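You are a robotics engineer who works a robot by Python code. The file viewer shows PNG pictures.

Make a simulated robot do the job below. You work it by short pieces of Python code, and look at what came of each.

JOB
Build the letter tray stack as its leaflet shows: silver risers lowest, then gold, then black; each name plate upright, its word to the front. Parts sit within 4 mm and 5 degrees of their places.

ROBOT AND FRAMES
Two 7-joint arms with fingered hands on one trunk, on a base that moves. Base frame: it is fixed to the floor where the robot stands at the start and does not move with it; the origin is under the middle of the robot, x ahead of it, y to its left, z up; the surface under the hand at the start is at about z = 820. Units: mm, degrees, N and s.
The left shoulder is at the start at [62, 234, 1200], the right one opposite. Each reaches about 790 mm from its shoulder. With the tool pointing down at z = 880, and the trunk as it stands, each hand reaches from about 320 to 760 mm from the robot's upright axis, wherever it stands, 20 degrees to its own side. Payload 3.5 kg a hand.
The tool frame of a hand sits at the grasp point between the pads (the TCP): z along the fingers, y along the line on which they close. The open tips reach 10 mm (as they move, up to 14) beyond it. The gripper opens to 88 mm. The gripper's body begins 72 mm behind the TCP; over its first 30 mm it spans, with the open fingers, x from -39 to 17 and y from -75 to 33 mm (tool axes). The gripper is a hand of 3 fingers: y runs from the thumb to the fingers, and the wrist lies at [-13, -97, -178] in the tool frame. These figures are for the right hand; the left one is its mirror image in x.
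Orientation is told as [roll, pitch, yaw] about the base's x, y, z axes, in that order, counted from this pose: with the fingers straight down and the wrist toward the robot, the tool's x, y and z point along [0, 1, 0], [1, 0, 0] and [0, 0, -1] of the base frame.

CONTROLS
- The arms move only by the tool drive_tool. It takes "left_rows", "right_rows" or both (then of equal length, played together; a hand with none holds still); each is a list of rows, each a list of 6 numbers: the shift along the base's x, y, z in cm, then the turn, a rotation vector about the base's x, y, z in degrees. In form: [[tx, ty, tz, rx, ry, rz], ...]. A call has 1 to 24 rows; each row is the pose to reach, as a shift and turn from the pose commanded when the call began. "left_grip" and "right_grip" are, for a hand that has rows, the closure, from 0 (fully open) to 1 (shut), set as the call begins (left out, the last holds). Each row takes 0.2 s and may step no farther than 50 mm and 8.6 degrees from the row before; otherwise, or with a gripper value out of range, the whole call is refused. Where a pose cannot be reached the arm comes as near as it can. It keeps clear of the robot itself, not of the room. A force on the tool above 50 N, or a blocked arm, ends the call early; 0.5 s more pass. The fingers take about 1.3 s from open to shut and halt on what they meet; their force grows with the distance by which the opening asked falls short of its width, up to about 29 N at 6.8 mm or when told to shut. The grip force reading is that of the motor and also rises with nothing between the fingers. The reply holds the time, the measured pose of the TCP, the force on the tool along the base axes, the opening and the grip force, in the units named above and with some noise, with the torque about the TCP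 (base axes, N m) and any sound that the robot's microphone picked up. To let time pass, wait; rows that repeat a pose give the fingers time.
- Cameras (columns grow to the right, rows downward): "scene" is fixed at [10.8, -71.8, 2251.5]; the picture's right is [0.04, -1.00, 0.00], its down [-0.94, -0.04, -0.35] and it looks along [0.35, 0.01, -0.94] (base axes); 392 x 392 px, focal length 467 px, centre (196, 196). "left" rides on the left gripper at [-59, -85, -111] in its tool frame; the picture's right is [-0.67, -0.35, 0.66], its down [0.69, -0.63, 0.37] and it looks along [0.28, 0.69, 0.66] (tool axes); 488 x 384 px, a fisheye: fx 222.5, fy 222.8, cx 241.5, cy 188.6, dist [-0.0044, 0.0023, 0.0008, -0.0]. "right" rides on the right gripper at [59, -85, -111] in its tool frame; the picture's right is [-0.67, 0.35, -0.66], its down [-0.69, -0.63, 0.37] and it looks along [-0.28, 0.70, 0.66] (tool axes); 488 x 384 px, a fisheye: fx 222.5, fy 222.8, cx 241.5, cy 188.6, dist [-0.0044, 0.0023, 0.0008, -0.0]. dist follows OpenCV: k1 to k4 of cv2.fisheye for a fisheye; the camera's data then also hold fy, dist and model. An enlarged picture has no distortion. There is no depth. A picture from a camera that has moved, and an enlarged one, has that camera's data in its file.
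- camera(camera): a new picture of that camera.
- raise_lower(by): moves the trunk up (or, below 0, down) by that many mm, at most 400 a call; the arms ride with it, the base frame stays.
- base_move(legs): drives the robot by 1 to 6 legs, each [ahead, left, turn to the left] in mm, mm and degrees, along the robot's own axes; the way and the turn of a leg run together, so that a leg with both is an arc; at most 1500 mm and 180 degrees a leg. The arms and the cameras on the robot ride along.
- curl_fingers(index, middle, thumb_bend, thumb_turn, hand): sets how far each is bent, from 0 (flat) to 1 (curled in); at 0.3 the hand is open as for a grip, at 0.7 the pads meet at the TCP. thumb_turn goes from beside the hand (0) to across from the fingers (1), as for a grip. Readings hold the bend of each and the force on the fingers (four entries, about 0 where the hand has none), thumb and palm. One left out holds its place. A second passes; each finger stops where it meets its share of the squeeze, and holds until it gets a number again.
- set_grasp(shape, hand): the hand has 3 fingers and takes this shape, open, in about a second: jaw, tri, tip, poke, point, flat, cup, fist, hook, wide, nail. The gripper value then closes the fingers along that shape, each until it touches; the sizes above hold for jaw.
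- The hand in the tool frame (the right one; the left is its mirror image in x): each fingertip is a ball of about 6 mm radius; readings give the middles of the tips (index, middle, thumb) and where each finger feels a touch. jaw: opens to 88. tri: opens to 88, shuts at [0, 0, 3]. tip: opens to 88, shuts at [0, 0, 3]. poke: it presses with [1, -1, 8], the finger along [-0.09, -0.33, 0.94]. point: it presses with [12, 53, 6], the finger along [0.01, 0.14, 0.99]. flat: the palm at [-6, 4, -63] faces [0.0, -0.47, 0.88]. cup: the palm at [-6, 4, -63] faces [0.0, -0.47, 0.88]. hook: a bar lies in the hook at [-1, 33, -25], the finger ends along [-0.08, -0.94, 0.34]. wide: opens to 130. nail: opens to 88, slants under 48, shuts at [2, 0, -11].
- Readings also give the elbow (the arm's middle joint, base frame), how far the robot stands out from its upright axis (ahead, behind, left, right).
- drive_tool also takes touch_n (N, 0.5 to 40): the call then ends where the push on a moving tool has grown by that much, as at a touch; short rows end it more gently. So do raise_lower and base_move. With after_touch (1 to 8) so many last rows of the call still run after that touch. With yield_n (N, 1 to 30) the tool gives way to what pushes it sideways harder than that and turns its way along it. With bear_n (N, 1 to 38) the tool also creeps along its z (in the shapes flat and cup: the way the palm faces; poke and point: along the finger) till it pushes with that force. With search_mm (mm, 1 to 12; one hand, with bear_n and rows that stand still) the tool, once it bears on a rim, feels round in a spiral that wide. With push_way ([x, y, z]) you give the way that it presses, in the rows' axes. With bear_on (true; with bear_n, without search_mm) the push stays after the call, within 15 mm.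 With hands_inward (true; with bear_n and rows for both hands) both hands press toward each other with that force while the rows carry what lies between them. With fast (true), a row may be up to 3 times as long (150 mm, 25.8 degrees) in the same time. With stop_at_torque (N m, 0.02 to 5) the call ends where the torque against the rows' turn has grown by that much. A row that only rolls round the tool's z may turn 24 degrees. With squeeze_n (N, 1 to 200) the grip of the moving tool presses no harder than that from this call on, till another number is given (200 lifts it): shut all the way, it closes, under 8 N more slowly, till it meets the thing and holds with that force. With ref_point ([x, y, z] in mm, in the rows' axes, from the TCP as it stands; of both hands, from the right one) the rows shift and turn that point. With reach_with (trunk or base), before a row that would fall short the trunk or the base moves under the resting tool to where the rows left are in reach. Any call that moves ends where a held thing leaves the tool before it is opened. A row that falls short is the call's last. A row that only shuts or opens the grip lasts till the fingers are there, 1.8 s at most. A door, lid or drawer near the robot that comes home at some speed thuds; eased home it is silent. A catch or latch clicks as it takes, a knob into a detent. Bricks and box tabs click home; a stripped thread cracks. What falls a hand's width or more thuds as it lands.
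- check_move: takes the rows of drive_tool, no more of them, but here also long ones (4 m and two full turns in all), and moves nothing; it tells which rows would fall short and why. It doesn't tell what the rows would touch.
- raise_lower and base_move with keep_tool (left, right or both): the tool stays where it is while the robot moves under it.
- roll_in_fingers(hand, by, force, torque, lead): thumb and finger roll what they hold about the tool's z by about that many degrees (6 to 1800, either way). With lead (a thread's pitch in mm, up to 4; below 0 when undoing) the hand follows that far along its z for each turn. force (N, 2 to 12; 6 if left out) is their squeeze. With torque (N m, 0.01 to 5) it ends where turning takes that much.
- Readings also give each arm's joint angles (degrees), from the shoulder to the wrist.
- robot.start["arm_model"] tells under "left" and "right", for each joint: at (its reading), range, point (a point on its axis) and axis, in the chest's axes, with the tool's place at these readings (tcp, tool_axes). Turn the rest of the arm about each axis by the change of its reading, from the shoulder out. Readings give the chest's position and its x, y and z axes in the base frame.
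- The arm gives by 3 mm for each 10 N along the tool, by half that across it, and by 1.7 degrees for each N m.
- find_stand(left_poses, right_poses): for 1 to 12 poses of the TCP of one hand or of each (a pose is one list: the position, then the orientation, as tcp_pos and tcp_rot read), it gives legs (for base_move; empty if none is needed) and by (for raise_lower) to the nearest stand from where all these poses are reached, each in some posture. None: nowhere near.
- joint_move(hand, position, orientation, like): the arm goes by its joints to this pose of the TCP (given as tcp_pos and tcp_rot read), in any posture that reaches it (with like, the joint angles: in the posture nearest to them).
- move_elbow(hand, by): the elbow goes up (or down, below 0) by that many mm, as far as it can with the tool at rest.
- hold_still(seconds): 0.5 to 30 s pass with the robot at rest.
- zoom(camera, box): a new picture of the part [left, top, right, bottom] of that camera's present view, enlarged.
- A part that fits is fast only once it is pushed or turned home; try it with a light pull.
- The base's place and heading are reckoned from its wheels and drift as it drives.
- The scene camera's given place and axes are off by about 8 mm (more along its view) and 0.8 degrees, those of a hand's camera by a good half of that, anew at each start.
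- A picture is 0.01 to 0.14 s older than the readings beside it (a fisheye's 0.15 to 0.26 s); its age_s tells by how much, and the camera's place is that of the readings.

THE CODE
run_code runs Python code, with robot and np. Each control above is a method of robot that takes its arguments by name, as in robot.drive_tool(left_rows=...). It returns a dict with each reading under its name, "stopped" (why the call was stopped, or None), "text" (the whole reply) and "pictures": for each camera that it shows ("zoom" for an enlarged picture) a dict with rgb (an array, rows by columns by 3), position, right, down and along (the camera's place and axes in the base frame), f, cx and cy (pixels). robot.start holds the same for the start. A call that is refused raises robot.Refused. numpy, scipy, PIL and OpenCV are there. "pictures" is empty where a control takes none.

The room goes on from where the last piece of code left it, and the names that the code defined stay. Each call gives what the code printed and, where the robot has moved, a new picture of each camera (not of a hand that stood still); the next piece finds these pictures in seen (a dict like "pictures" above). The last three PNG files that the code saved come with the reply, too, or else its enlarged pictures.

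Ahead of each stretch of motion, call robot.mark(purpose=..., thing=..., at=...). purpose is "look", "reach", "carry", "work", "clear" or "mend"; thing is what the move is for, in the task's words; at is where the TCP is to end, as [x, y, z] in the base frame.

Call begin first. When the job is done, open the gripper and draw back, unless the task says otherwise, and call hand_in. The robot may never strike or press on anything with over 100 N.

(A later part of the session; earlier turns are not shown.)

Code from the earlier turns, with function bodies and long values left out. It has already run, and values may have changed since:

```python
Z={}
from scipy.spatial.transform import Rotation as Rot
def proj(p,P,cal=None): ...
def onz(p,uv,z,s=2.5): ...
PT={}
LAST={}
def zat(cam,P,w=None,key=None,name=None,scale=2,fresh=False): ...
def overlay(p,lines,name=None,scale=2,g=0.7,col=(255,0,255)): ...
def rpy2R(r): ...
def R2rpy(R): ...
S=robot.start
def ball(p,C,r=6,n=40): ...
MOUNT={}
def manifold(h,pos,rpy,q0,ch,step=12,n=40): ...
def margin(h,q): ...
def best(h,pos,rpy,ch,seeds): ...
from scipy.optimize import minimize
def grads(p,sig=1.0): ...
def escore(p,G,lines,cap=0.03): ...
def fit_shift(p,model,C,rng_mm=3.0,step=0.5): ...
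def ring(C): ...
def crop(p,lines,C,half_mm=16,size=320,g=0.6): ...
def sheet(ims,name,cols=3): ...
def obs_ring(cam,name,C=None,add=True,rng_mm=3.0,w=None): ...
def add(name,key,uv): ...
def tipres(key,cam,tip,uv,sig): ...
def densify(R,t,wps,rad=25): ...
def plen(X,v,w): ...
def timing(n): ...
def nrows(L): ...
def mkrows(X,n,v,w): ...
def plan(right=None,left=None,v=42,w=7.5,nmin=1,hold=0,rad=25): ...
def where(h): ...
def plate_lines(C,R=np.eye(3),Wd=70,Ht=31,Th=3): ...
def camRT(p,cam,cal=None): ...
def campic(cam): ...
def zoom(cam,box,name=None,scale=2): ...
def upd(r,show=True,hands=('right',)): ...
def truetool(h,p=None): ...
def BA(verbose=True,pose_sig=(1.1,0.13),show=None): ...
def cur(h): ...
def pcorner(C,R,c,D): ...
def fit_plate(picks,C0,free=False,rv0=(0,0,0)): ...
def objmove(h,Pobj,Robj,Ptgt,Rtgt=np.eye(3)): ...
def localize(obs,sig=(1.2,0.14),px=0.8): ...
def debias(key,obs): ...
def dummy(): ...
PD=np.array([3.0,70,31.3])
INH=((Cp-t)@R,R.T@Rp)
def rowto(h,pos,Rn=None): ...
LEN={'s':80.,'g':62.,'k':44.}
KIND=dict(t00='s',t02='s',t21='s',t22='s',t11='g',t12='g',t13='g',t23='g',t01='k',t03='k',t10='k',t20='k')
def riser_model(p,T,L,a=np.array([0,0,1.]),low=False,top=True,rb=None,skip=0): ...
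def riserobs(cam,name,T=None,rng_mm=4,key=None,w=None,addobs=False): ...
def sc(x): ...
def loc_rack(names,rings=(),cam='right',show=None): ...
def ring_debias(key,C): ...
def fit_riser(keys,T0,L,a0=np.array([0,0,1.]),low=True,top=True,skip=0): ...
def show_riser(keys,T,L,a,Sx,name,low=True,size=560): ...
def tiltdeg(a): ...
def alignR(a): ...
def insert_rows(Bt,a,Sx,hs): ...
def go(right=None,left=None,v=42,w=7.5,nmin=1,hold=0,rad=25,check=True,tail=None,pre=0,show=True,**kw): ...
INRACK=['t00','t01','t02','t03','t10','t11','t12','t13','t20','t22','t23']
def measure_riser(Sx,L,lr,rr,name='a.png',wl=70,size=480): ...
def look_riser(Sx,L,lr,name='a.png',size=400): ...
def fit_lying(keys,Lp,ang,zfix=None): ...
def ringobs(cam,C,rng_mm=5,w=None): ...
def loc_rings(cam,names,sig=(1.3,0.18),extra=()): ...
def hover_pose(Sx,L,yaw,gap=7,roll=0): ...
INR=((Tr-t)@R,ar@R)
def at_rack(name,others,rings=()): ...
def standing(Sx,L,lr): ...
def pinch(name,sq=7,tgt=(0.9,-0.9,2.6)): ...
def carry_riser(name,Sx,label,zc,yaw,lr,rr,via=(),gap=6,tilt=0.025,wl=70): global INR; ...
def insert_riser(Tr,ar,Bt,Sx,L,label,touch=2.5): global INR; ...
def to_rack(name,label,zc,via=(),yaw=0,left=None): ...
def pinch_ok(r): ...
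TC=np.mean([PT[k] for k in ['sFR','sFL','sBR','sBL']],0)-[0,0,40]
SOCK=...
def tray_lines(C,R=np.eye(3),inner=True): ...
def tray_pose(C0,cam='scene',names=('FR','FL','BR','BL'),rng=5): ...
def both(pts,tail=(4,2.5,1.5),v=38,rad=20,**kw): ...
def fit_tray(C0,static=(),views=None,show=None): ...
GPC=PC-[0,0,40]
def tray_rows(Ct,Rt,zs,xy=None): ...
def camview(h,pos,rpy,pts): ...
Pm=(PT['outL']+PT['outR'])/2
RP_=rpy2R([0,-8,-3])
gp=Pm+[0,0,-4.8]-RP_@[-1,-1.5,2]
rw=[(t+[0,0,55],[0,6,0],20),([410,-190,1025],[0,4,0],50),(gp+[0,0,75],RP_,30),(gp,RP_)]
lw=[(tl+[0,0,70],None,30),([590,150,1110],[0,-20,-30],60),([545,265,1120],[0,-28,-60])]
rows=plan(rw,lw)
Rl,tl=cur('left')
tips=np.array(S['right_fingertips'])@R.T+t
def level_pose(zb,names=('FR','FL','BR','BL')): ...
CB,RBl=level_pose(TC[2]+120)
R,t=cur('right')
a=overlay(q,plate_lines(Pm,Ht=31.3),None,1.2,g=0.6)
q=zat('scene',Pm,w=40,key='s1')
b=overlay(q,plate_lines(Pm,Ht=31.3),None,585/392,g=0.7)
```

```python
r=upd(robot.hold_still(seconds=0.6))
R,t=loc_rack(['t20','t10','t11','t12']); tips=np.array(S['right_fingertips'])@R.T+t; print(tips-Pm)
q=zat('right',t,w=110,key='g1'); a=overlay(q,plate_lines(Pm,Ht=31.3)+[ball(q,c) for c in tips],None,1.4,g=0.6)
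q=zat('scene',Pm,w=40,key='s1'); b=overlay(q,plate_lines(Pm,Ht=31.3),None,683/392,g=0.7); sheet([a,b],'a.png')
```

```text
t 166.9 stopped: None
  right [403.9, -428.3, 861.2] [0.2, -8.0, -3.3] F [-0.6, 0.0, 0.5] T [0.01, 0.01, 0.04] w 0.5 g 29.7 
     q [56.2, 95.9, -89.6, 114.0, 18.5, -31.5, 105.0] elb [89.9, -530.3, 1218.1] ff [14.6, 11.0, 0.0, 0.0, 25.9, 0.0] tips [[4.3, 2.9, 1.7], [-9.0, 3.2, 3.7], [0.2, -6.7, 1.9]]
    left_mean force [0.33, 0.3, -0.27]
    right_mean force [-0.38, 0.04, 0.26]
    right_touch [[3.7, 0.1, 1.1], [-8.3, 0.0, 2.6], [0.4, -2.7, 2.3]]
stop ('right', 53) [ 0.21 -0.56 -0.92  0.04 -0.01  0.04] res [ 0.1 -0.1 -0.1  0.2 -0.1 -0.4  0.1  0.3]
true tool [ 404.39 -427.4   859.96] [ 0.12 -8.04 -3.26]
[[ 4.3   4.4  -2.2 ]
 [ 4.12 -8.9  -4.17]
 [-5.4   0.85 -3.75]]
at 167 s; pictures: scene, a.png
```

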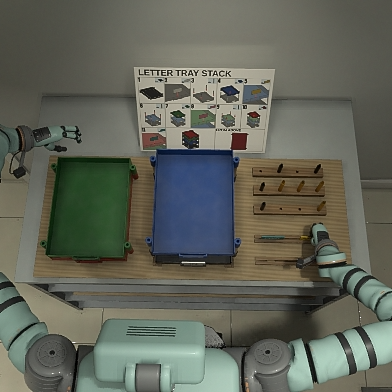

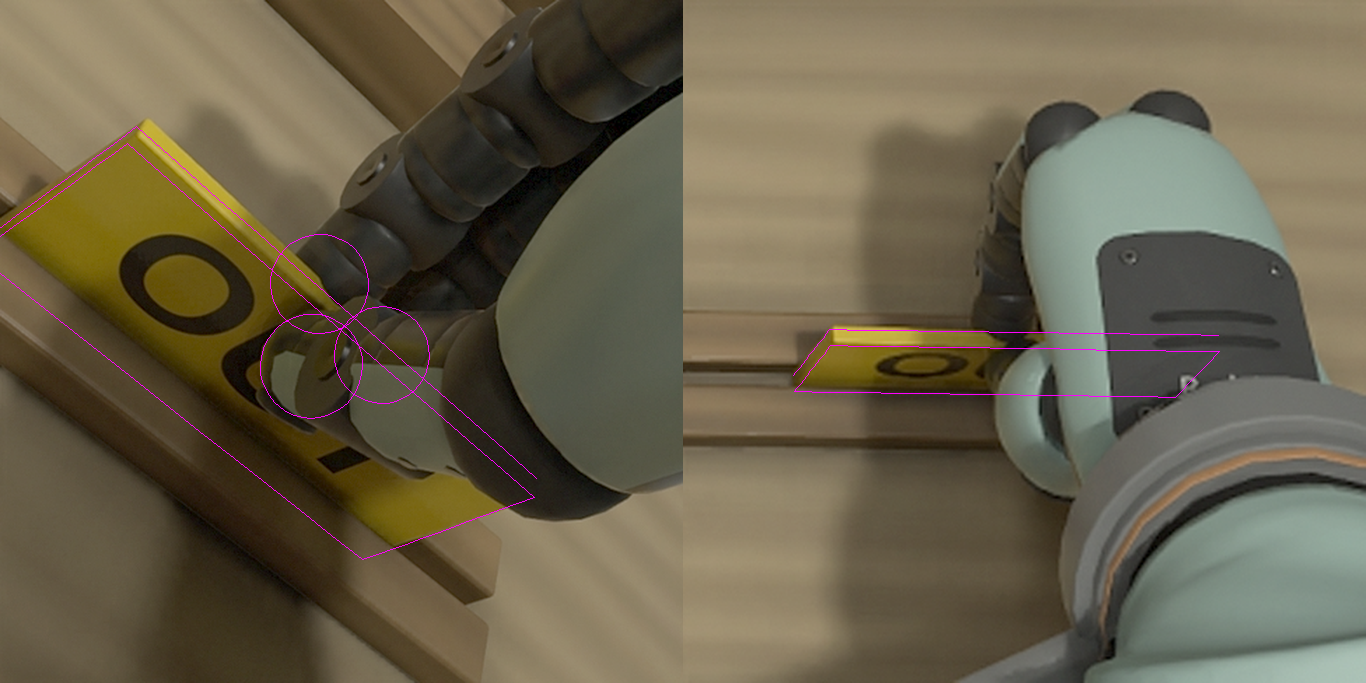

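```python
def holder_lines(C,R):
    seg=lambda a,b,n=8:np.linspace(C+R@np.array(a,float),C+R@np.array(b,float),n); ls=[]
    for sg in (1,-1):
        ls+=[seg([-164.2,sg*39.3,22.3],[-164.2,sg*29.3,22.3]),seg([-161.7,sg*39.3,22.3],[-161.7,sg*29.3,22.3]),seg([-164.2,sg*39.3,22.3],[-157.5,sg*39.3,22.3]),seg([-164.2,sg*29.3,22.3],[-161.7,sg*29.3,22.3],4),
             seg([-164.2,sg*39.3,22.3],[-164.2,sg*39.3,0],12),seg([-164.2,sg*29.3,22.3],[-164.2,sg*29.3,3.5],12),seg([-157.5,sg*42,22.3],[-157.5,sg*70,22.3],12),seg([-155.5,sg*42,22.3],[-155.5,sg*70,22.3],12)]
    return ls+[seg([-164.2,39.3,0],[-164.2,-39.3,0],30)]
def plate_edges(C,R,cam):
    b=lambda x,y,z:C+R@np.array([x*PD[0]/2,y*PD[1]/2,-z*PD[2]]); seg=lambda a,c,n=12:np.linspace(a,c,n)
    if cam=='right': return [seg(b(1,1,0),b(1,.15,0),16),seg(b(-1,1,0),b(-1,.15,0),16),seg(b(1,1,0),b(1,1,1),16),seg(b(-1,1,1),b(-1,-1,1),32),seg(b(-1,-1,1),b(-1,-1,.35),12)]
    if cam=='scene': return sum([[seg(b(1,s,0),b(1,s*.75,0),8),seg(b(-1,s,0),b(-1,s*.75,0),8),seg(b(-1,s,1),b(-1,s*.75,1),8),seg(b(1,s,0),b(-1,s,0),4),seg(b(-1,s,0),b(-1,s,1),8)] for s in (1,-1)],[])
    if cam=='left': return [seg(b(-1,1,0),b(-1,.5,0),8),seg(b(1,1,0),b(1,.5,0),8),seg(b(-1,1,0),b(-1,1,1),12),seg(b(1,1,0),b(1,1,1),12),seg(b(1,1,1),b(1,.3,1),10)]
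def fit_plate_edges(keys,C0,R0):
    def un(x): R=Rot.from_rotvec(np.radians(x[3:]*2)).as_matrix()@R0; return C0+R0@[0,0,-15]+x[:3]+R@[0,0,15],R
    x=np.zeros(6)
    for sig,st in ((6.0,1.2),(3.0,0.6),(1.2,0.25),(1.2,0.12)):
        Gs={k:grads(Z[k],sig) for k in keys}
        f=lambda x:-sum(escore(Z[k],Gs[k],plate_edges(*un(x),Z[k]['cam']),cap=0.04/sig) for k in keys)
        s=minimize(f,x,method='Nelder-Mead',options=dict(xatol=0.02,fatol=1e-6,initial_simplex=np.vstack([x,x+np.eye(6)*st]),maxfev=400)); x=s.x
    return (*un(x),-s.fun)
def measure_plate(CB,RBl,rr,lr,name='a.png'):
    global INH
    SL=CB+RBl@[-159.6,0.05,22.3]
    loc_rings('left',[CB+RBl@SOCK[n] for n in lr]); loc_rings('right',[CB+RBl@SOCK[n] for n in rr])
    R,t=cur('right'); C0=t+R@INH[0]; R0=R@INH[1]
    zat('right',t-[0,0,22],w=125,key='pa'); zat('scene',C0-[0,0,15],w=44,key='pb'); zat('left',C0-[0,0,20],w=40,key='pc')
    for k in ['pa','pb']:
        q=Z[k]; Cn,x=fit_shift(q,lambda C:holder_lines(C-SL+CB,RBl),SL,1.5); d=proj(q,Cn)-proj(q,SL); q['cx']+=d[0]; q['cy']+=d[1]; print('holder debias',k,x)
    res=[fit_plate_edges(['pa','pb','pc'],C0,Rot.from_rotvec(np.radians(rv)).as_matrix()@R0) for rv in [(0,0,0),(0,3,2),(0,-3,2),(0,3,-2),(0,-3,-2)]]
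    res.sort(key=lambda x:-x[2])
    for Cp,Rp,sc in res[:3]: print('  ',round(sc*1000,1),'foot-slot',pcorner(Cp,Rp,(0,0,1),PD)-SL,'rot',np.degrees(Rot.from_matrix(RBl.T@Rp).as_rotvec()))
    Cp,Rp,_=res[0]; INH=((Cp-t)@R,R.T@Rp); print('tool',t,R2rpy(R),'in tool',INH[0])
    sheet([overlay(Z[k],plate_edges(Cp,Rp,Z[k]['cam'])+holder_lines(CB,RBl),None,620/Z[k]['rgb'].shape[0],0.65) for k in ['pa','pb','pc']],name)
    return Cp,Rp,SL
R,t=cur('right'); INH=((Pm+[0.3,-0.5,1.4]-t)@R,R.T)
SL=CB+RBl@[-159.6,0.05,22.3]; tp,Rn=objmove('right',Pm+[0.3,-0.5,1.4-31.3],np.eye(3),SL+[0,0,8],RBl); print(tp,R2rpy(Rn))
robot.mark(purpose='carry',thing='yellow name plate OUT',at=(tp-[0,0,26]).tolist())
r=go(right=[([t[0],t[1],930],None,25),([408,-320,1040],Rn,50),([400,-130,1040],Rn,50),([tp[0],tp[1],1036],Rn,15),(tp,Rn)],tail=[6,4,2])
Cp,Rp,SL=measure_plate(CB,RBl,['FL','FR','BL'],['FL','FR','BR','BL'])
```

```text
[ 318.27  -61.62 1008.76] [ 0.12 -8.04 -3.18]
t 171.2 stopped: None
  right [316.6, -62.5, 1009.2] [0.0, -7.9, -2.8] F [-0.3, 0.2, -0.2] T [0.01, -0.02, 0.0] w 0.0 g 29.1 
     q [105.9, 44.0, -92.8, 143.2, 91.1, -117.6, 167.3] elb [298.8, -316.1, 1279.7] ff [16.4, 10.3, 0.0, 0.0, 26.7, 0.1] tips [[5.3, 3.0, 2.0], [-10.0, 1.8, 2.4], [0.7, -5.5, 2.3]]
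    right_touch [[5.1, 0.7, 1.8], [-8.9, -0.7, 2.9], [-0.5, -2.9, 1.7]]
    right joints allow a turn about the tool's z of [0.0, 0.0]
  rejected left  8.2 6.2
stop ('left', 31) [-0.21  1.11 -1.81 -0.09  0.1  -0.02] res [ 0.2 -0.3 -0.  -0.1 -0.1  0.2]
stop ('right', 54) [-1.2  -1.84 -0.69  0.06  0.03  0.07] res [-0.2 -0.  -0.  -0.1  0.3  0.1]
holder debias pa [-0.46  0.12]
holder debias pb [-0.5   0.24]
   60.6 foot-slot [2.18 2.27 8.38] rot [ 1.   -3.54 -8.79]
   60.6 foot-slot [2.17 2.26 8.38] rot [ 1.   -3.53 -8.79]
   60.6 foot-slot [2.18 2.27 8.37] rot [ 1.02 -3.54 -8.78]
tool [ 318.54  -60.41 1009.5 ] [-0.01 -8.   -2.89] in tool [-0.16 -0.43 -1.99]
at 171 s; pictures: scene, right, a.png
```

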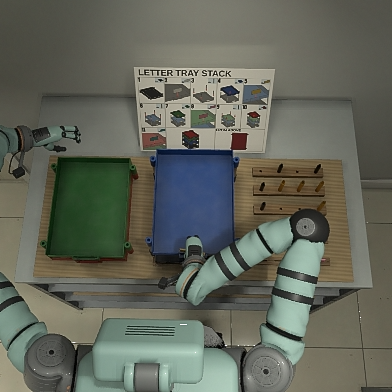

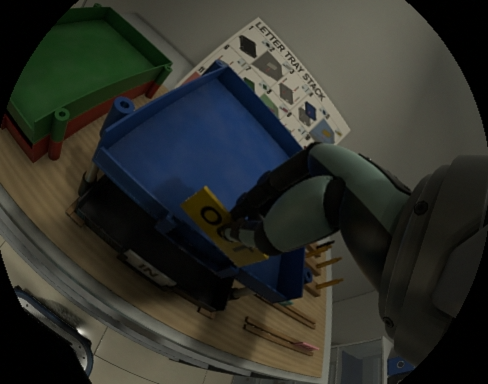

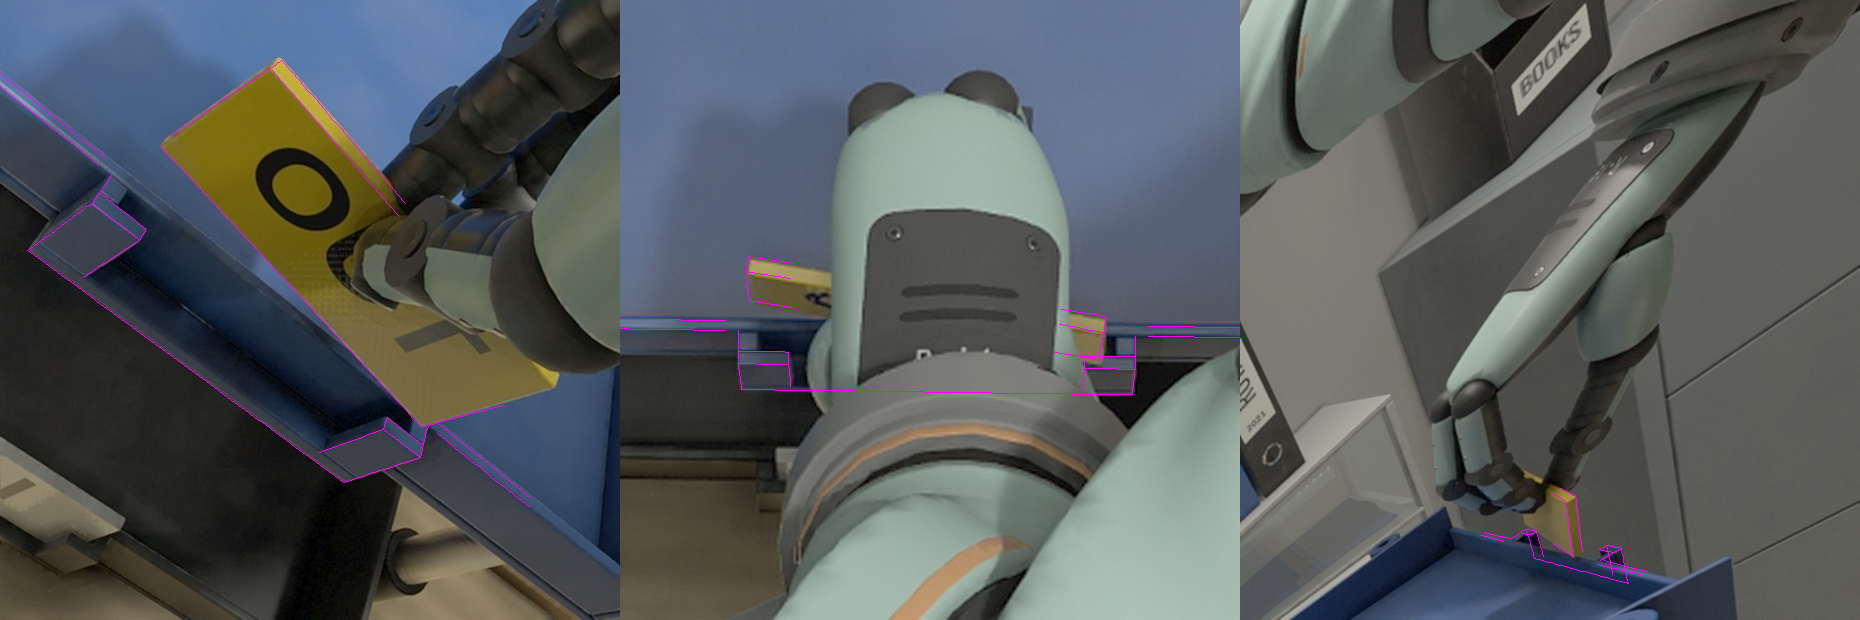

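```python
def plate_to(Cp,Rp,SL,RBl,hs):
    B=pcorner(Cp,Rp,(0,0,1),PD); return [rowto('right',*objmove('right',B,Rp,SL+[0,0,h],RBl)) for h in hs]
rows=plate_to(Cp,Rp,SL,RBl,[7,4.5,3.5,3]); rows=[list(np.array(rows[0])*f) for f in (0.3,0.7)]+rows
r=upd(robot.drive_tool(right_rows=rows))
Cp,Rp,SL=measure_plate(CB,RBl,['FL','FR','BL'],['FL','BR','BL'])
```

```text
t 172.8 stopped: None
  right [317.1, -64.2, 1004.0] [-1.1, -4.5, 6.0] F [-0.7, 0.2, -0.1] T [0.0, 0.03, -0.01] w 0.0 g 29.6 
     q [100.1, 48.7, -88.6, 143.4, 85.0, -109.9, 149.5] elb [290.7, -345.2, 1259.7] ff [16.6, 10.1, 0.0, 0.1, 26.6, 0.1] tips [[5.3, 3.0, 2.0], [-10.0, 1.8, 2.4], [0.7, -5.5, 2.3]]
    right_touch [[4.5, 0.9, 1.7], [-8.8, -0.6, 2.6], [-0.1, -2.3, 2.2]]
    right joints allow a turn about the tool's z of [10.0, -180.0]
stop ('left', 31) [-0.2   1.68 -1.97 -0.09  0.1  -0.05] res [ 0.1 -0.4 -0.1 -0.2 -0.   0.4]
stop ('right', 55) [-0.07 -0.73 -2.12  0.05  0.06  0.09] res [-0.1 -0.1  0.   0.   0.1  0. ]
holder debias pa [-0.46  0.27]
holder debias pb [-0.54  0.07]
   60.1 foot-slot [-0.22 -0.6   2.76] rot [-0.86  0.37 -0.28]
   60.1 foot-slot [-0.22 -0.6   2.76] rot [-0.86  0.37 -0.28]
   60.1 foot-slot [-0.22 -0.6   2.77] rot [-0.86  0.36 -0.28]
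tool [ 317.88  -62.93 1003.73] [-1.07 -4.55  5.93] in tool [ 0.38 -0.06 -2.15]
at 173 s; pictures: scene, right, a.png
```

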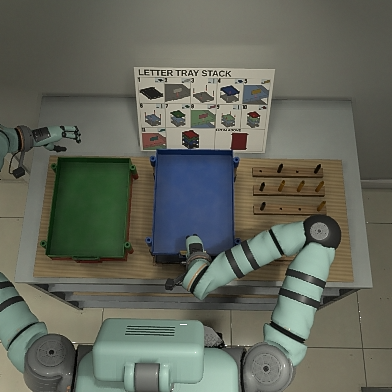

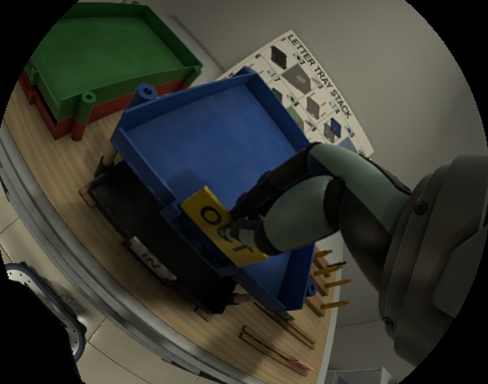

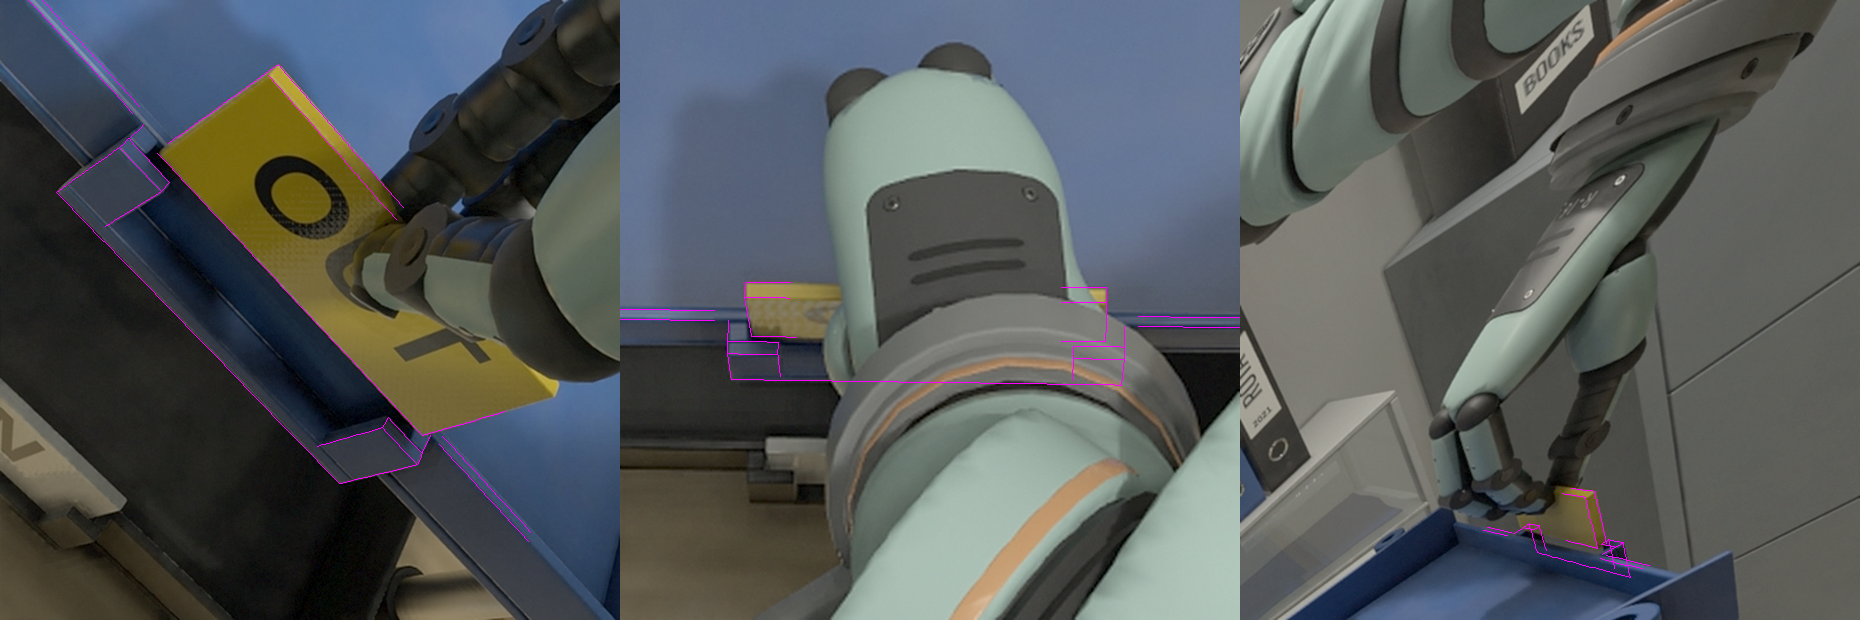

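```python
def insert_plate(Cp,Rp,SL,touch=2.3):
    B=pcorner(Cp,Rp,(0,0,1),PD); d=(SL-B); R,t=cur('right'); h0=-d[2]
    rows=[[d[0]/10,d[1]/10,(h-h0)/10,0,0,0] for h in [max(h0-0.7,1.8),1,-0.5,-2.5,-6,-11,-15,-18,-20,-22]]
    r=upd(robot.drive_tool(right_rows=rows,touch_n=touch)); R2,t2=cur('right'); print('sank',t[2]-t2[2],'of',h0+18.4)
    q=zat('right',t2-[0,0,15],w=120,key='p3'); a=overlay(q,[],None,1.3,g=0.55)
    q=zat('scene',SL,w=44,key='p3s'); b=overlay(q,[],None,634/392,g=0.65); sheet([a,b],'a.png')
insert_plate(Cp,Rp,SL)
```

```text
t 175.2 stopped: stopped in row 10 (right hand): the force on the tool changed by as much as was asked; the commanded pose now lies on the row's line, as far along as the tool got
  right [319.5, -62.1, 984.1] [-1.1, -4.5, 6.0] F [-0.4, -0.5, 2.1] T [0.01, 0.01, 0.03] w 0.0 g 29.3 
     q [97.2, 47.1, -90.8, 142.5, 80.8, -110.4, 150.5] elb [295.7, -342.4, 1241.0] ff [16.2, 10.9, 0.0, 0.1, 27.6, 0.0] tips [[5.3, 3.0, 2.0], [-10.0, 1.8, 2.4], [0.4, -6.3, 1.7]]
    right_touch [[4.7, 0.2, 1.2], [-9.2, -0.9, 3.5], [0.4, -3.0, 1.8]]
    right joints allow a turn about the tool's z of [10.0, -340.0]
    stopped in row 10 (right hand) the force on the tool changed by as much as was asked; the commanded pose now lies on the row's line, as far along as the tool got
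sank 20.399497799391042 of 21.163320327611608
at 175 s; pictures: scene, right, a.png
```

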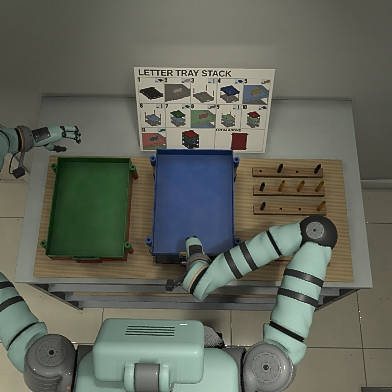

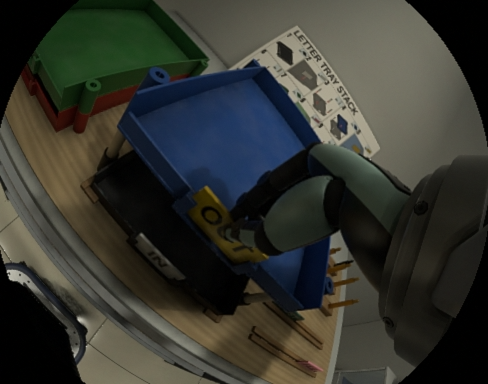

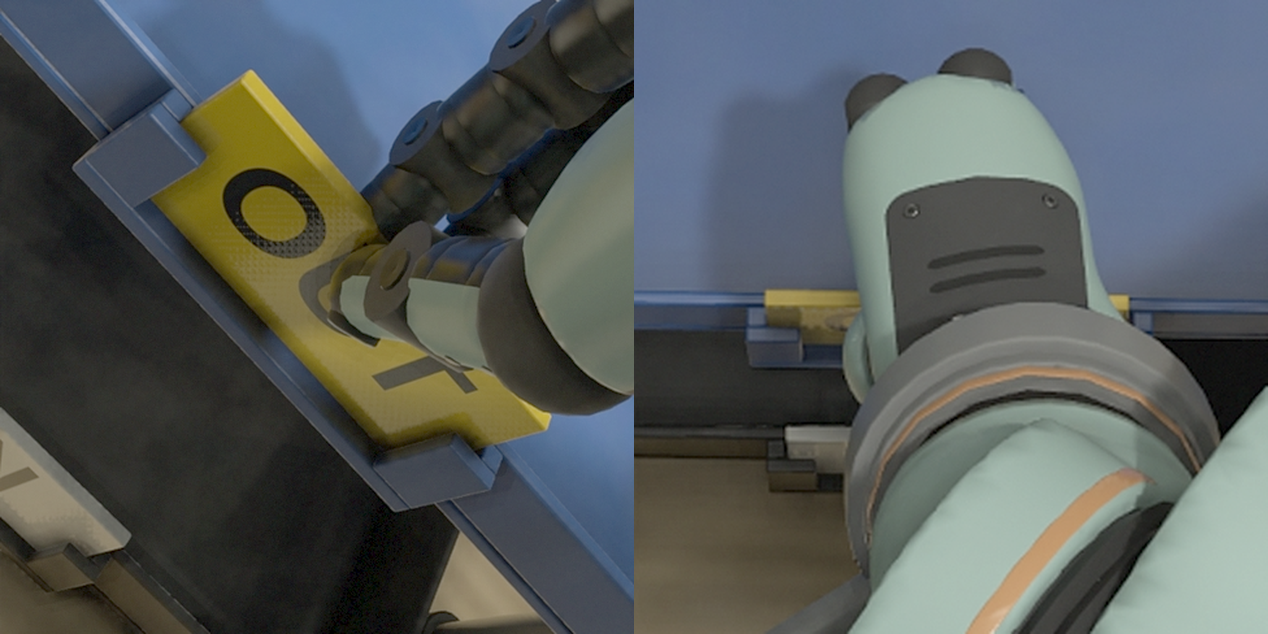

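```python
def to_rack_new(name,label,zc,via,yaw=0):
    R,t=cur('right'); T=PT[name]; g=np.array([T[0]+1.2,T[1]-0.8,T[2]-21])
    robot.mark(purpose='reach',thing=label,at=g.tolist())
    r=go(right=[(t+[3,0,42],[0,0,5],18)]+via+[(g+[0,0,62],[0,0,yaw])],pre=2,right_grip=0.55,v=44,show=False)
    r=upd(robot.set_grasp(shape='tip',hand='right'),False)
    r=go(right=[(g,[0,0,yaw])],v=12,tail=[5,3,2],right_grip=0.64,show=False)
    print(r['stopped'],r['right_joint angles'],r['right_elbow'],r['right_gripper_width'])
to_rack_new('t11','gold riser 1',0,[([430,-190,1035],[0,0,5],60),([540,-310,1020],[0,0,0],40)])
a=at_rack('t11',['t10','t01','t13'])
loc_rings('left',[CB+RBl@SOCK[n] for n in SOCK]); q=zat('scene',SL,w=44,key='p3s'); b=overlay(q,[],None,488/392,g=0.65); sheet([a,b],'a.png')
CB,RBl=level_pose(TC[2]+120)
```

```text
None [70.1, 69.3, -77.2, 85.2, 75.4, -48.7, 58.9] [213.3, -462.7, 1172.9] 30.1
stop ('right', 59) [ 0.85  0.91 -0.62 -0.07 -0.02  0.04] res [ 0.1  0.8 -0.  -0.5 -0.   0.3  0.1 -0.5]
true tool [ 562.28 -338.4   903.49] [ 0.13 -0.07  0.24]
riser in tool [1.16 0.9  1.22]
  rejected left  8.4 6.3
stop ('left', 32) [ 0.25  0.05 -1.41 -0.08  0.13 -0.01] res [ 0.2 -0.3 -0.   0.2 -0.  -0. ]
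level ['FR', 'FL', 'BR', 'BL'] [-0.81  0.28] yaw 0.05 res [[-0.0, -0.0], [-0.0, 0.1], [0.1, -0.1], [-0.0, 0.0]]
at 183 s; pictures: scene, right, a.png
```

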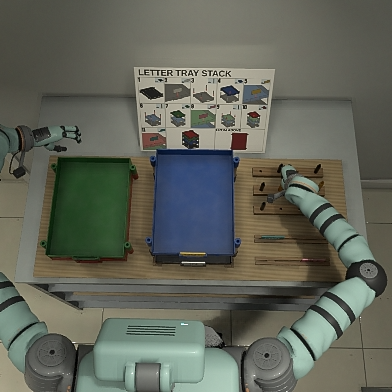

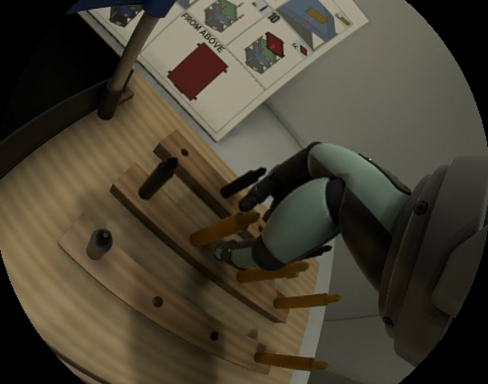

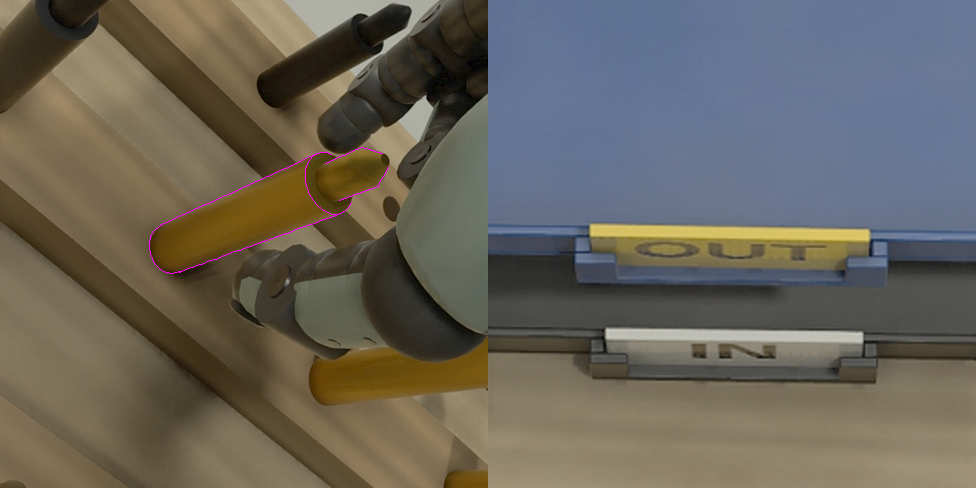

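```python
L2={n:CB+RBl@SOCK[n] for n in SOCK}
r=pinch('t11',tgt=(1.2,-1.2,2.6)); pinch_ok(r)
Sx=L2['BL']; Tr,ar,Bt=carry_riser('t11',Sx,'gold riser 1',1085,25,[L2['BL'],L2['FL'],L2['BR'],L2['FR']],[Sx],tilt=0.04,wl=70)
```

```text
pinch shift [ 2.1  -0.03  0.39] ff [7.2, 0.1, 0.0, 0.0, 7.2, 0.1] tips [[2.4, 7.8, 3.7], [-7.2, -2.9, -44.9], [-0.1, -13.3, 1.6]] touch [[0.7, 5.3, 4.4], None, [1.3, -7.6, 2.0]] F [0.5, -0.7, -0.3] w 6.4
None ff [7.2, 0.0, 0.0, 0.0, 7.0, 0.1] [[1.2, 7.4, 3.3], [-6.9, -2.2, -49.3], [-1.1, -11.9, 1.8]] [[0.6, 5.0, 4.2], None, [1.3, -7.9, 2.9]] [100.7, 21.4, -73.6, 54.8, 92.3, -69.1, 53.7] [317.3, -208.3, 1228.2]
  rejected left  8.2 6.5
stop ('left', 33) [-0.75  0.3  -1.62 -0.09  0.08 -0.08] res [-0.1  0.2  0.1 -0.6  0.   0. ]
stop ('right', 61) [-1.18 -0.73 -0.11  0.05 -0.08  0.03] res [-0.1 -0. ]
debias [-0.08 -0.13] [-0.07 -0.1 ]
   27.75 [ 2.28 -0.03  6.24] [-1.21 -0.1 ]
   27.75 [ 2.27 -0.04  6.22] [-1.2 -0.1]
   27.75 [ 2.24 -0.03  6.22] [-1.18 -0.1 ]
tool [ 604.42   62.09 1067.2 ] [-0.08 -2.27 24.7 ] tilt [-1.21 -0.1 ] tip-socket [ 2.28 -0.03  6.24] in tool [  0.85  -1.13 -22.58] [0.33 1.13]
at 190 s; pictures: scene, right, a.png
```

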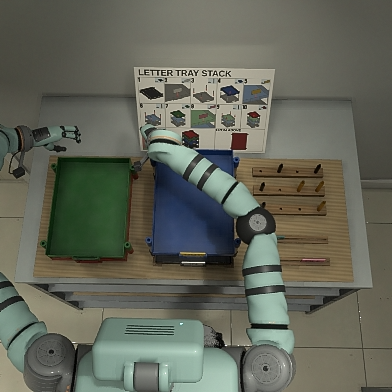

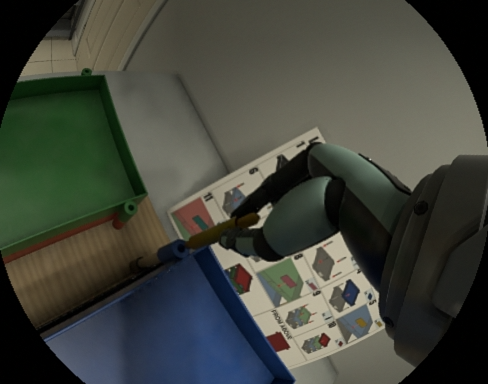

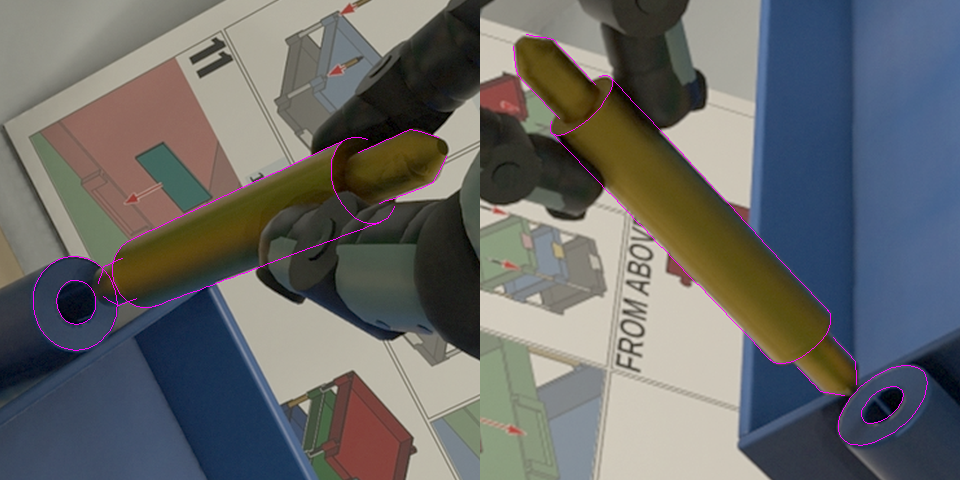

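```python
e=insert_riser(Tr,ar,Bt,Sx,62,'gold riser 1'); print(e)
look_riser(Sx,62,[L2['FL'],L2['BR']])
```

```text
stopped in row 11 (right hand): the force on the tool changed by as much as was asked; the commanded pose now lies on the row's line, as far along as the tool got 
 tcp [602.8, 62.9, 1045.7] [ 603.14   63.3  1044.8 ] [-0.13 -2.28 24.75] home z 1045.0 F [0.2, 1.0, 1.2] [[1.2, 7.4, 3.3], [-6.9, -2.2, -49.3], [1.0, -11.6, 1.9]] [7.2, 0.0, 0.0, 0.0, 7.3, 0.1]
0.29218310005194326
stop ('left', 33) [-0.08 -0.09 -1.32 -0.11  0.05 -0.08] res [ 0.2 -0.4 -0.1  0.2]
at 193 s; pictures: scene, right, a.png
```

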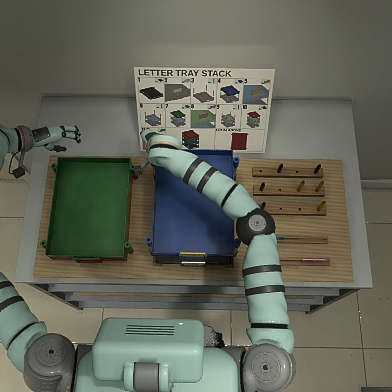

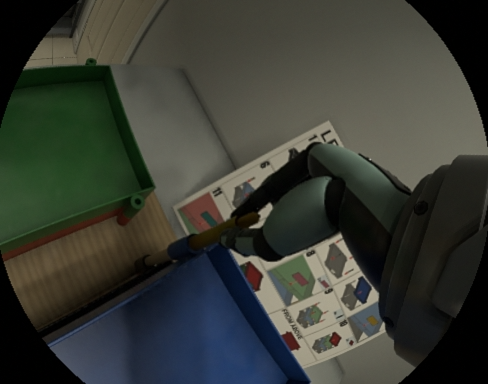

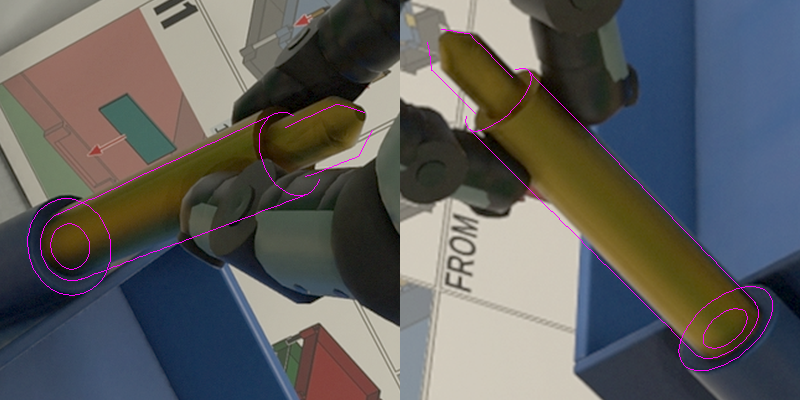

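```python
to_rack('t12','gold riser 2',975,via=[([578,-250,1085],[0,0,8],70)])
sheet([at_rack('t12',['t10','t01','t20','t23']),standing(L2['BL'],62,[L2['FL'],L2['BR']])],'a.png')
```

```text
None [65.1, 71.7, -71.8, 78.5, 83.5, -45.9, 43.5] [196.2, -478.5, 1169.4] 30.9
stop ('right', 63) [ 0.45  1.47 -1.31  0.01 -0.06  0.09] res [ 0.1  1.3  0.3 -0.5 -0.4 -0.4  0.2  0.1  0.1 -0.1]
true tool [ 563.07 -397.05  903.95] [0.06 0.21 0.04]
riser in tool [-0.16 -0.21  1.7 ]
stop ('left', 34) [ 0.15  0.43 -1.04 -0.06  0.04  0.01] res [ 0.2 -0.  -0.1  0.1]
at 199 s; pictures: scene, right, a.png
```

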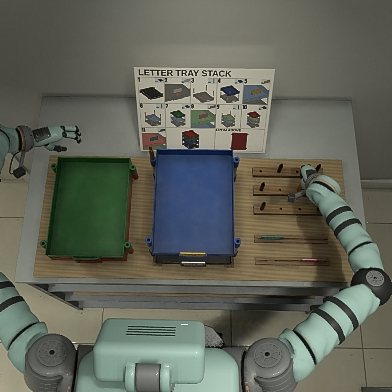

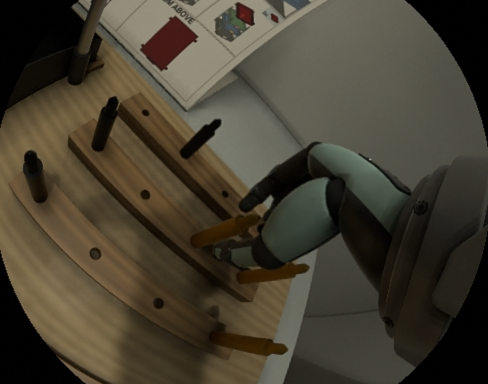

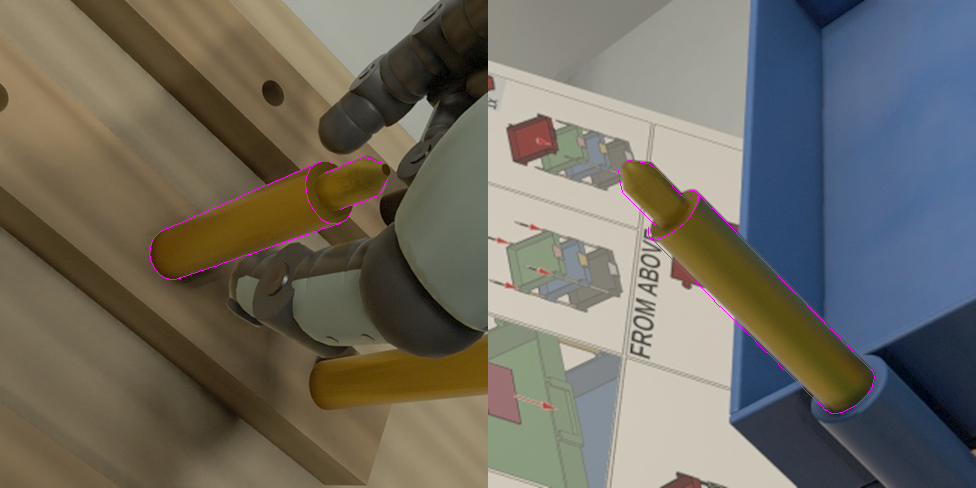

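```python
def carry_riser(name,Sx,label,zc,yaw,lr,rr,via=(),gap=6,tilt=0.03,wl=70,z1=None):
    global INR
    L=LEN[KIND[name]]; R,t=cur('right')
    top=(PT[name]-t)@R; a=np.array([0,tilt,-1.]); INR=(np.array([0.8,-1.4+tilt*24,-22.4]),a/np.linalg.norm(a))
    tp,Rn=hover_pose(Sx,L,yaw,gap)
    robot.mark(purpose='carry',thing=label,at=(tp-[0,0,gap+16]).tolist())
    zs=max(zc,tp[2]+27)
    r=go(right=[([t[0],t[1],z1 or zc],None,30 if z1 else 18)]+list(via)+[([tp[0],tp[1],zs],Rn,15),(tp,Rn)],tail=[6,4,2],show=False,v=44)
    print(r['stopped'],'ff',r['right_finger forces'],r['right_fingertips'],r.get('right_touch'),r['right_joint angles'],r['right_elbow'])
    INRACK.remove(name)
    return measure_riser(Sx,L,lr,rr,wl=wl,size=420)
r=pinch('t12',tgt=(1.2,-1.2,2.6)); pinch_ok(r)
Sx=L2['FL']; Tr,ar,Bt=carry_riser('t12',Sx,'gold riser 2',1090,20,[L2['FL'],L2['BR'],L2['FR']],[Sx,GPC+SOCK['FR']],z1=1020,via=[([520,-270,1092],[0,0,5],60)])
```

```text
pinch shift [ 1.   -1.36 -0.1 ] ff [6.2, 0.0, 0.0, 0.0, 6.2, 0.0] tips [[0.8, 11.1, 1.7], [-7.1, -2.6, -42.3], [-0.1, -9.2, 2.2]] touch [[1.4, 7.9, 3.0], None, [1.3, -4.3, 3.4]] F [0.0, -0.6, -1.0] w 8.6
None ff [6.6, 0.0, 0.0, 0.0, 6.6, 0.1] [[0.3, 11.8, 3.9], [-6.9, -2.0, -50.2], [0.3, -9.4, 2.8]] [[0.8, 7.0, 3.0], None, [1.7, -5.2, 3.2]] [109.3, 35.5, -80.1, 120.0, 92.4, -94.2, 121.6] [307.3, -269.4, 1293.9]
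  rejected left  7.7 5.3
  rejected left  8.3 6.0
stop ('left', 35) [-0.07  0.05  0.05 -0.01 -0.01 -0.  ] res [-0.  0.]
stop ('right', 65) [-0.86 -0.14 -0.    0.02 -0.02  0.05] res [-0.1  0.   0.1 -0.1]
debias [-0.25  0.05] [1.11 0.19]
   25.72 [-2.27  0.24  4.1 ] [2.15 2.27]
   21.2 [-2.25  0.52  2.64] [1.33 0.02]
   21.17 [-2.37  0.26  2.65] [1.41 0.19]
tool [ 351.7    61.39 1066.41] [-0.23 -1.85 20.23] tilt [2.15 2.27] tip-socket [-2.27  0.24  4.1 ] in tool [  3.6    3.93 -20.94] [1.16 4.65]
at 206 s; pictures: scene, right, a.png
```

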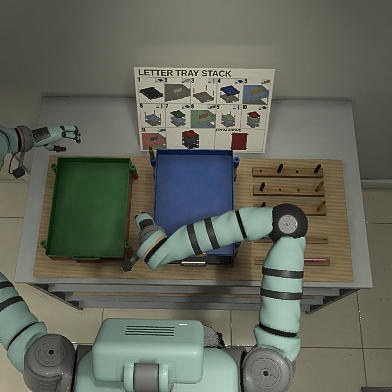

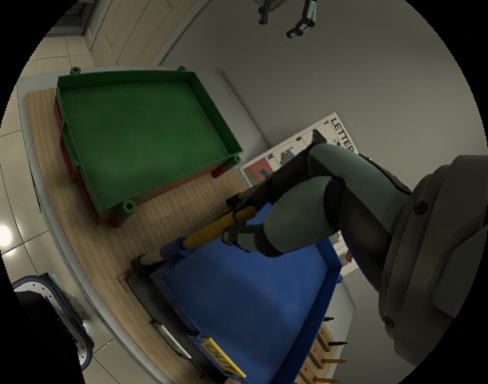

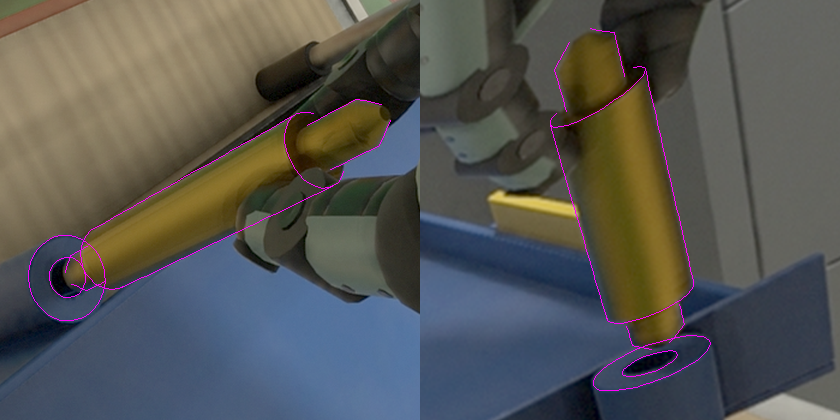

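```python
e=insert_riser(Tr,ar,Bt,Sx,62,'gold riser 2'); print(e)
look_riser(Sx,62,[L2['BR'],GPC+SOCK['BR'],GPC+SOCK['FR']])
```

```text
stopped in row 11 (right hand): the force on the tool changed by as much as was asked; the commanded pose now lies on the row's line, as far along as the tool got 
 tcp [352.2, 57.8, 1046.8] [ 352.54   58.05 1045.16] [-0.22 -1.8  20.25] home z 1046.3 F [-0.3, -0.4, 1.8] [[1.2, 10.2, 3.4], [-6.9, -2.0, -50.2], [0.3, -9.4, 2.8]] [7.6, 0.2, 0.0, 0.1, 7.4, 0.0]
-0.3338408208519468
  out of view left 
stop ('left', 35) [-0.31  0.88 -1.05 -0.01 -0.02 -0.02] res [-0.1 -0.2  0.   0.2]
at 208 s; pictures: scene, right, a.png
```

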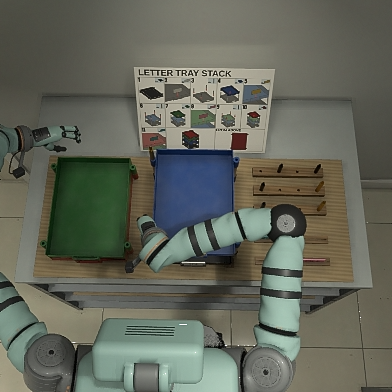

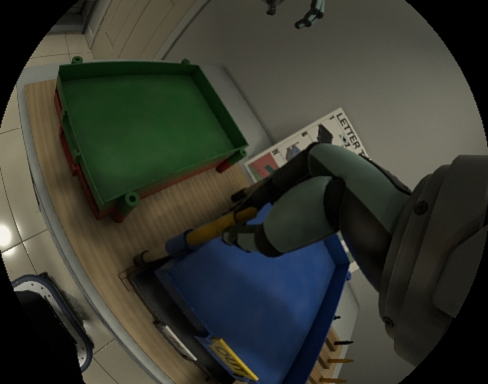

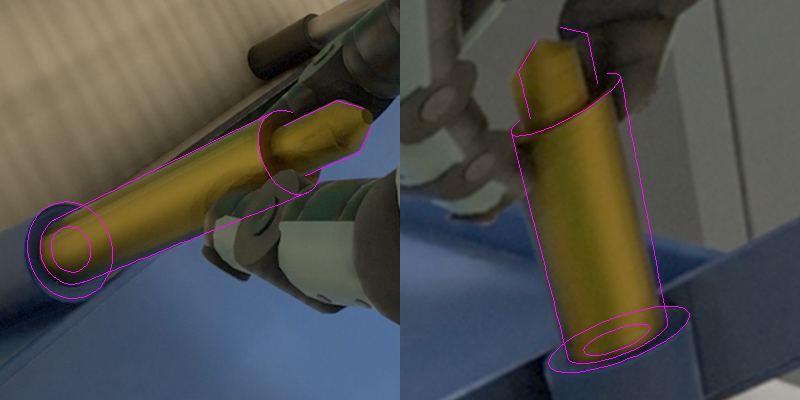

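```python
def to_rack(name,label,zc,via=(),yaw=0):
    R,t=cur('right'); T=PT[name]; g=np.array([T[0]+1.2,T[1]-1.0,T[2]-21])
    robot.mark(purpose='reach',thing=label,at=g.tolist())
    r=go(right=[([t[0],t[1],max(t[2]+48,zc)],None,20)]+list(via)+[([g[0],g[1],max(zc,g[2]+55)],[0,0,yaw],25),(g,[0,0,yaw])],pre=2,tail=[6,4,2],right_grip=0.64,v=48.5,w=8,show=False)
    print(r['stopped'],r['right_joint angles'],r['right_elbow'],r['right_gripper_width'])
to_rack('t13','gold riser 3',975,via=[([495,-260,1080],[0,0,8],70)])
sheet([at_rack('t13',['t10','t01','t20','t23']),standing(L2['FL'],62,[L2['BR'],GPC+SOCK['BR']])],'a.png')
CB,RBl=level_pose(TC[2]+120,('FR','BR')); L2={n:CB+RBl@SOCK[n] for n in SOCK}
```

```text
None [64.7, 73.7, -72.9, 69.2, 97.3, -41.3, 24.3] [187.9, -484.1, 1168.0] 28.8
stop ('right', 67) [ 0.87  0.09 -0.4  -0.02  0.07 -0.02] res [ 0.5  0.4  0.1 -0.4 -0.7 -0.2  0.4 -0.2 -0.1  0. ]
true tool [ 564.85 -458.63  904.4 ] [0.19 0.01 0.09]
riser in tool [ 1.32 -1.58  2.17]
stop ('left', 36) [ 0.14  0.61 -0.27 -0.09  0.   -0.01] res [-0.1 -0.   0.1  0.1]
level ['FR', 'BR'] [-0.76  0.21] yaw 0.04 res [[-0.0, -0.0], [0.0, 0.0]]
at 215 s; pictures: scene, right, a.png
```

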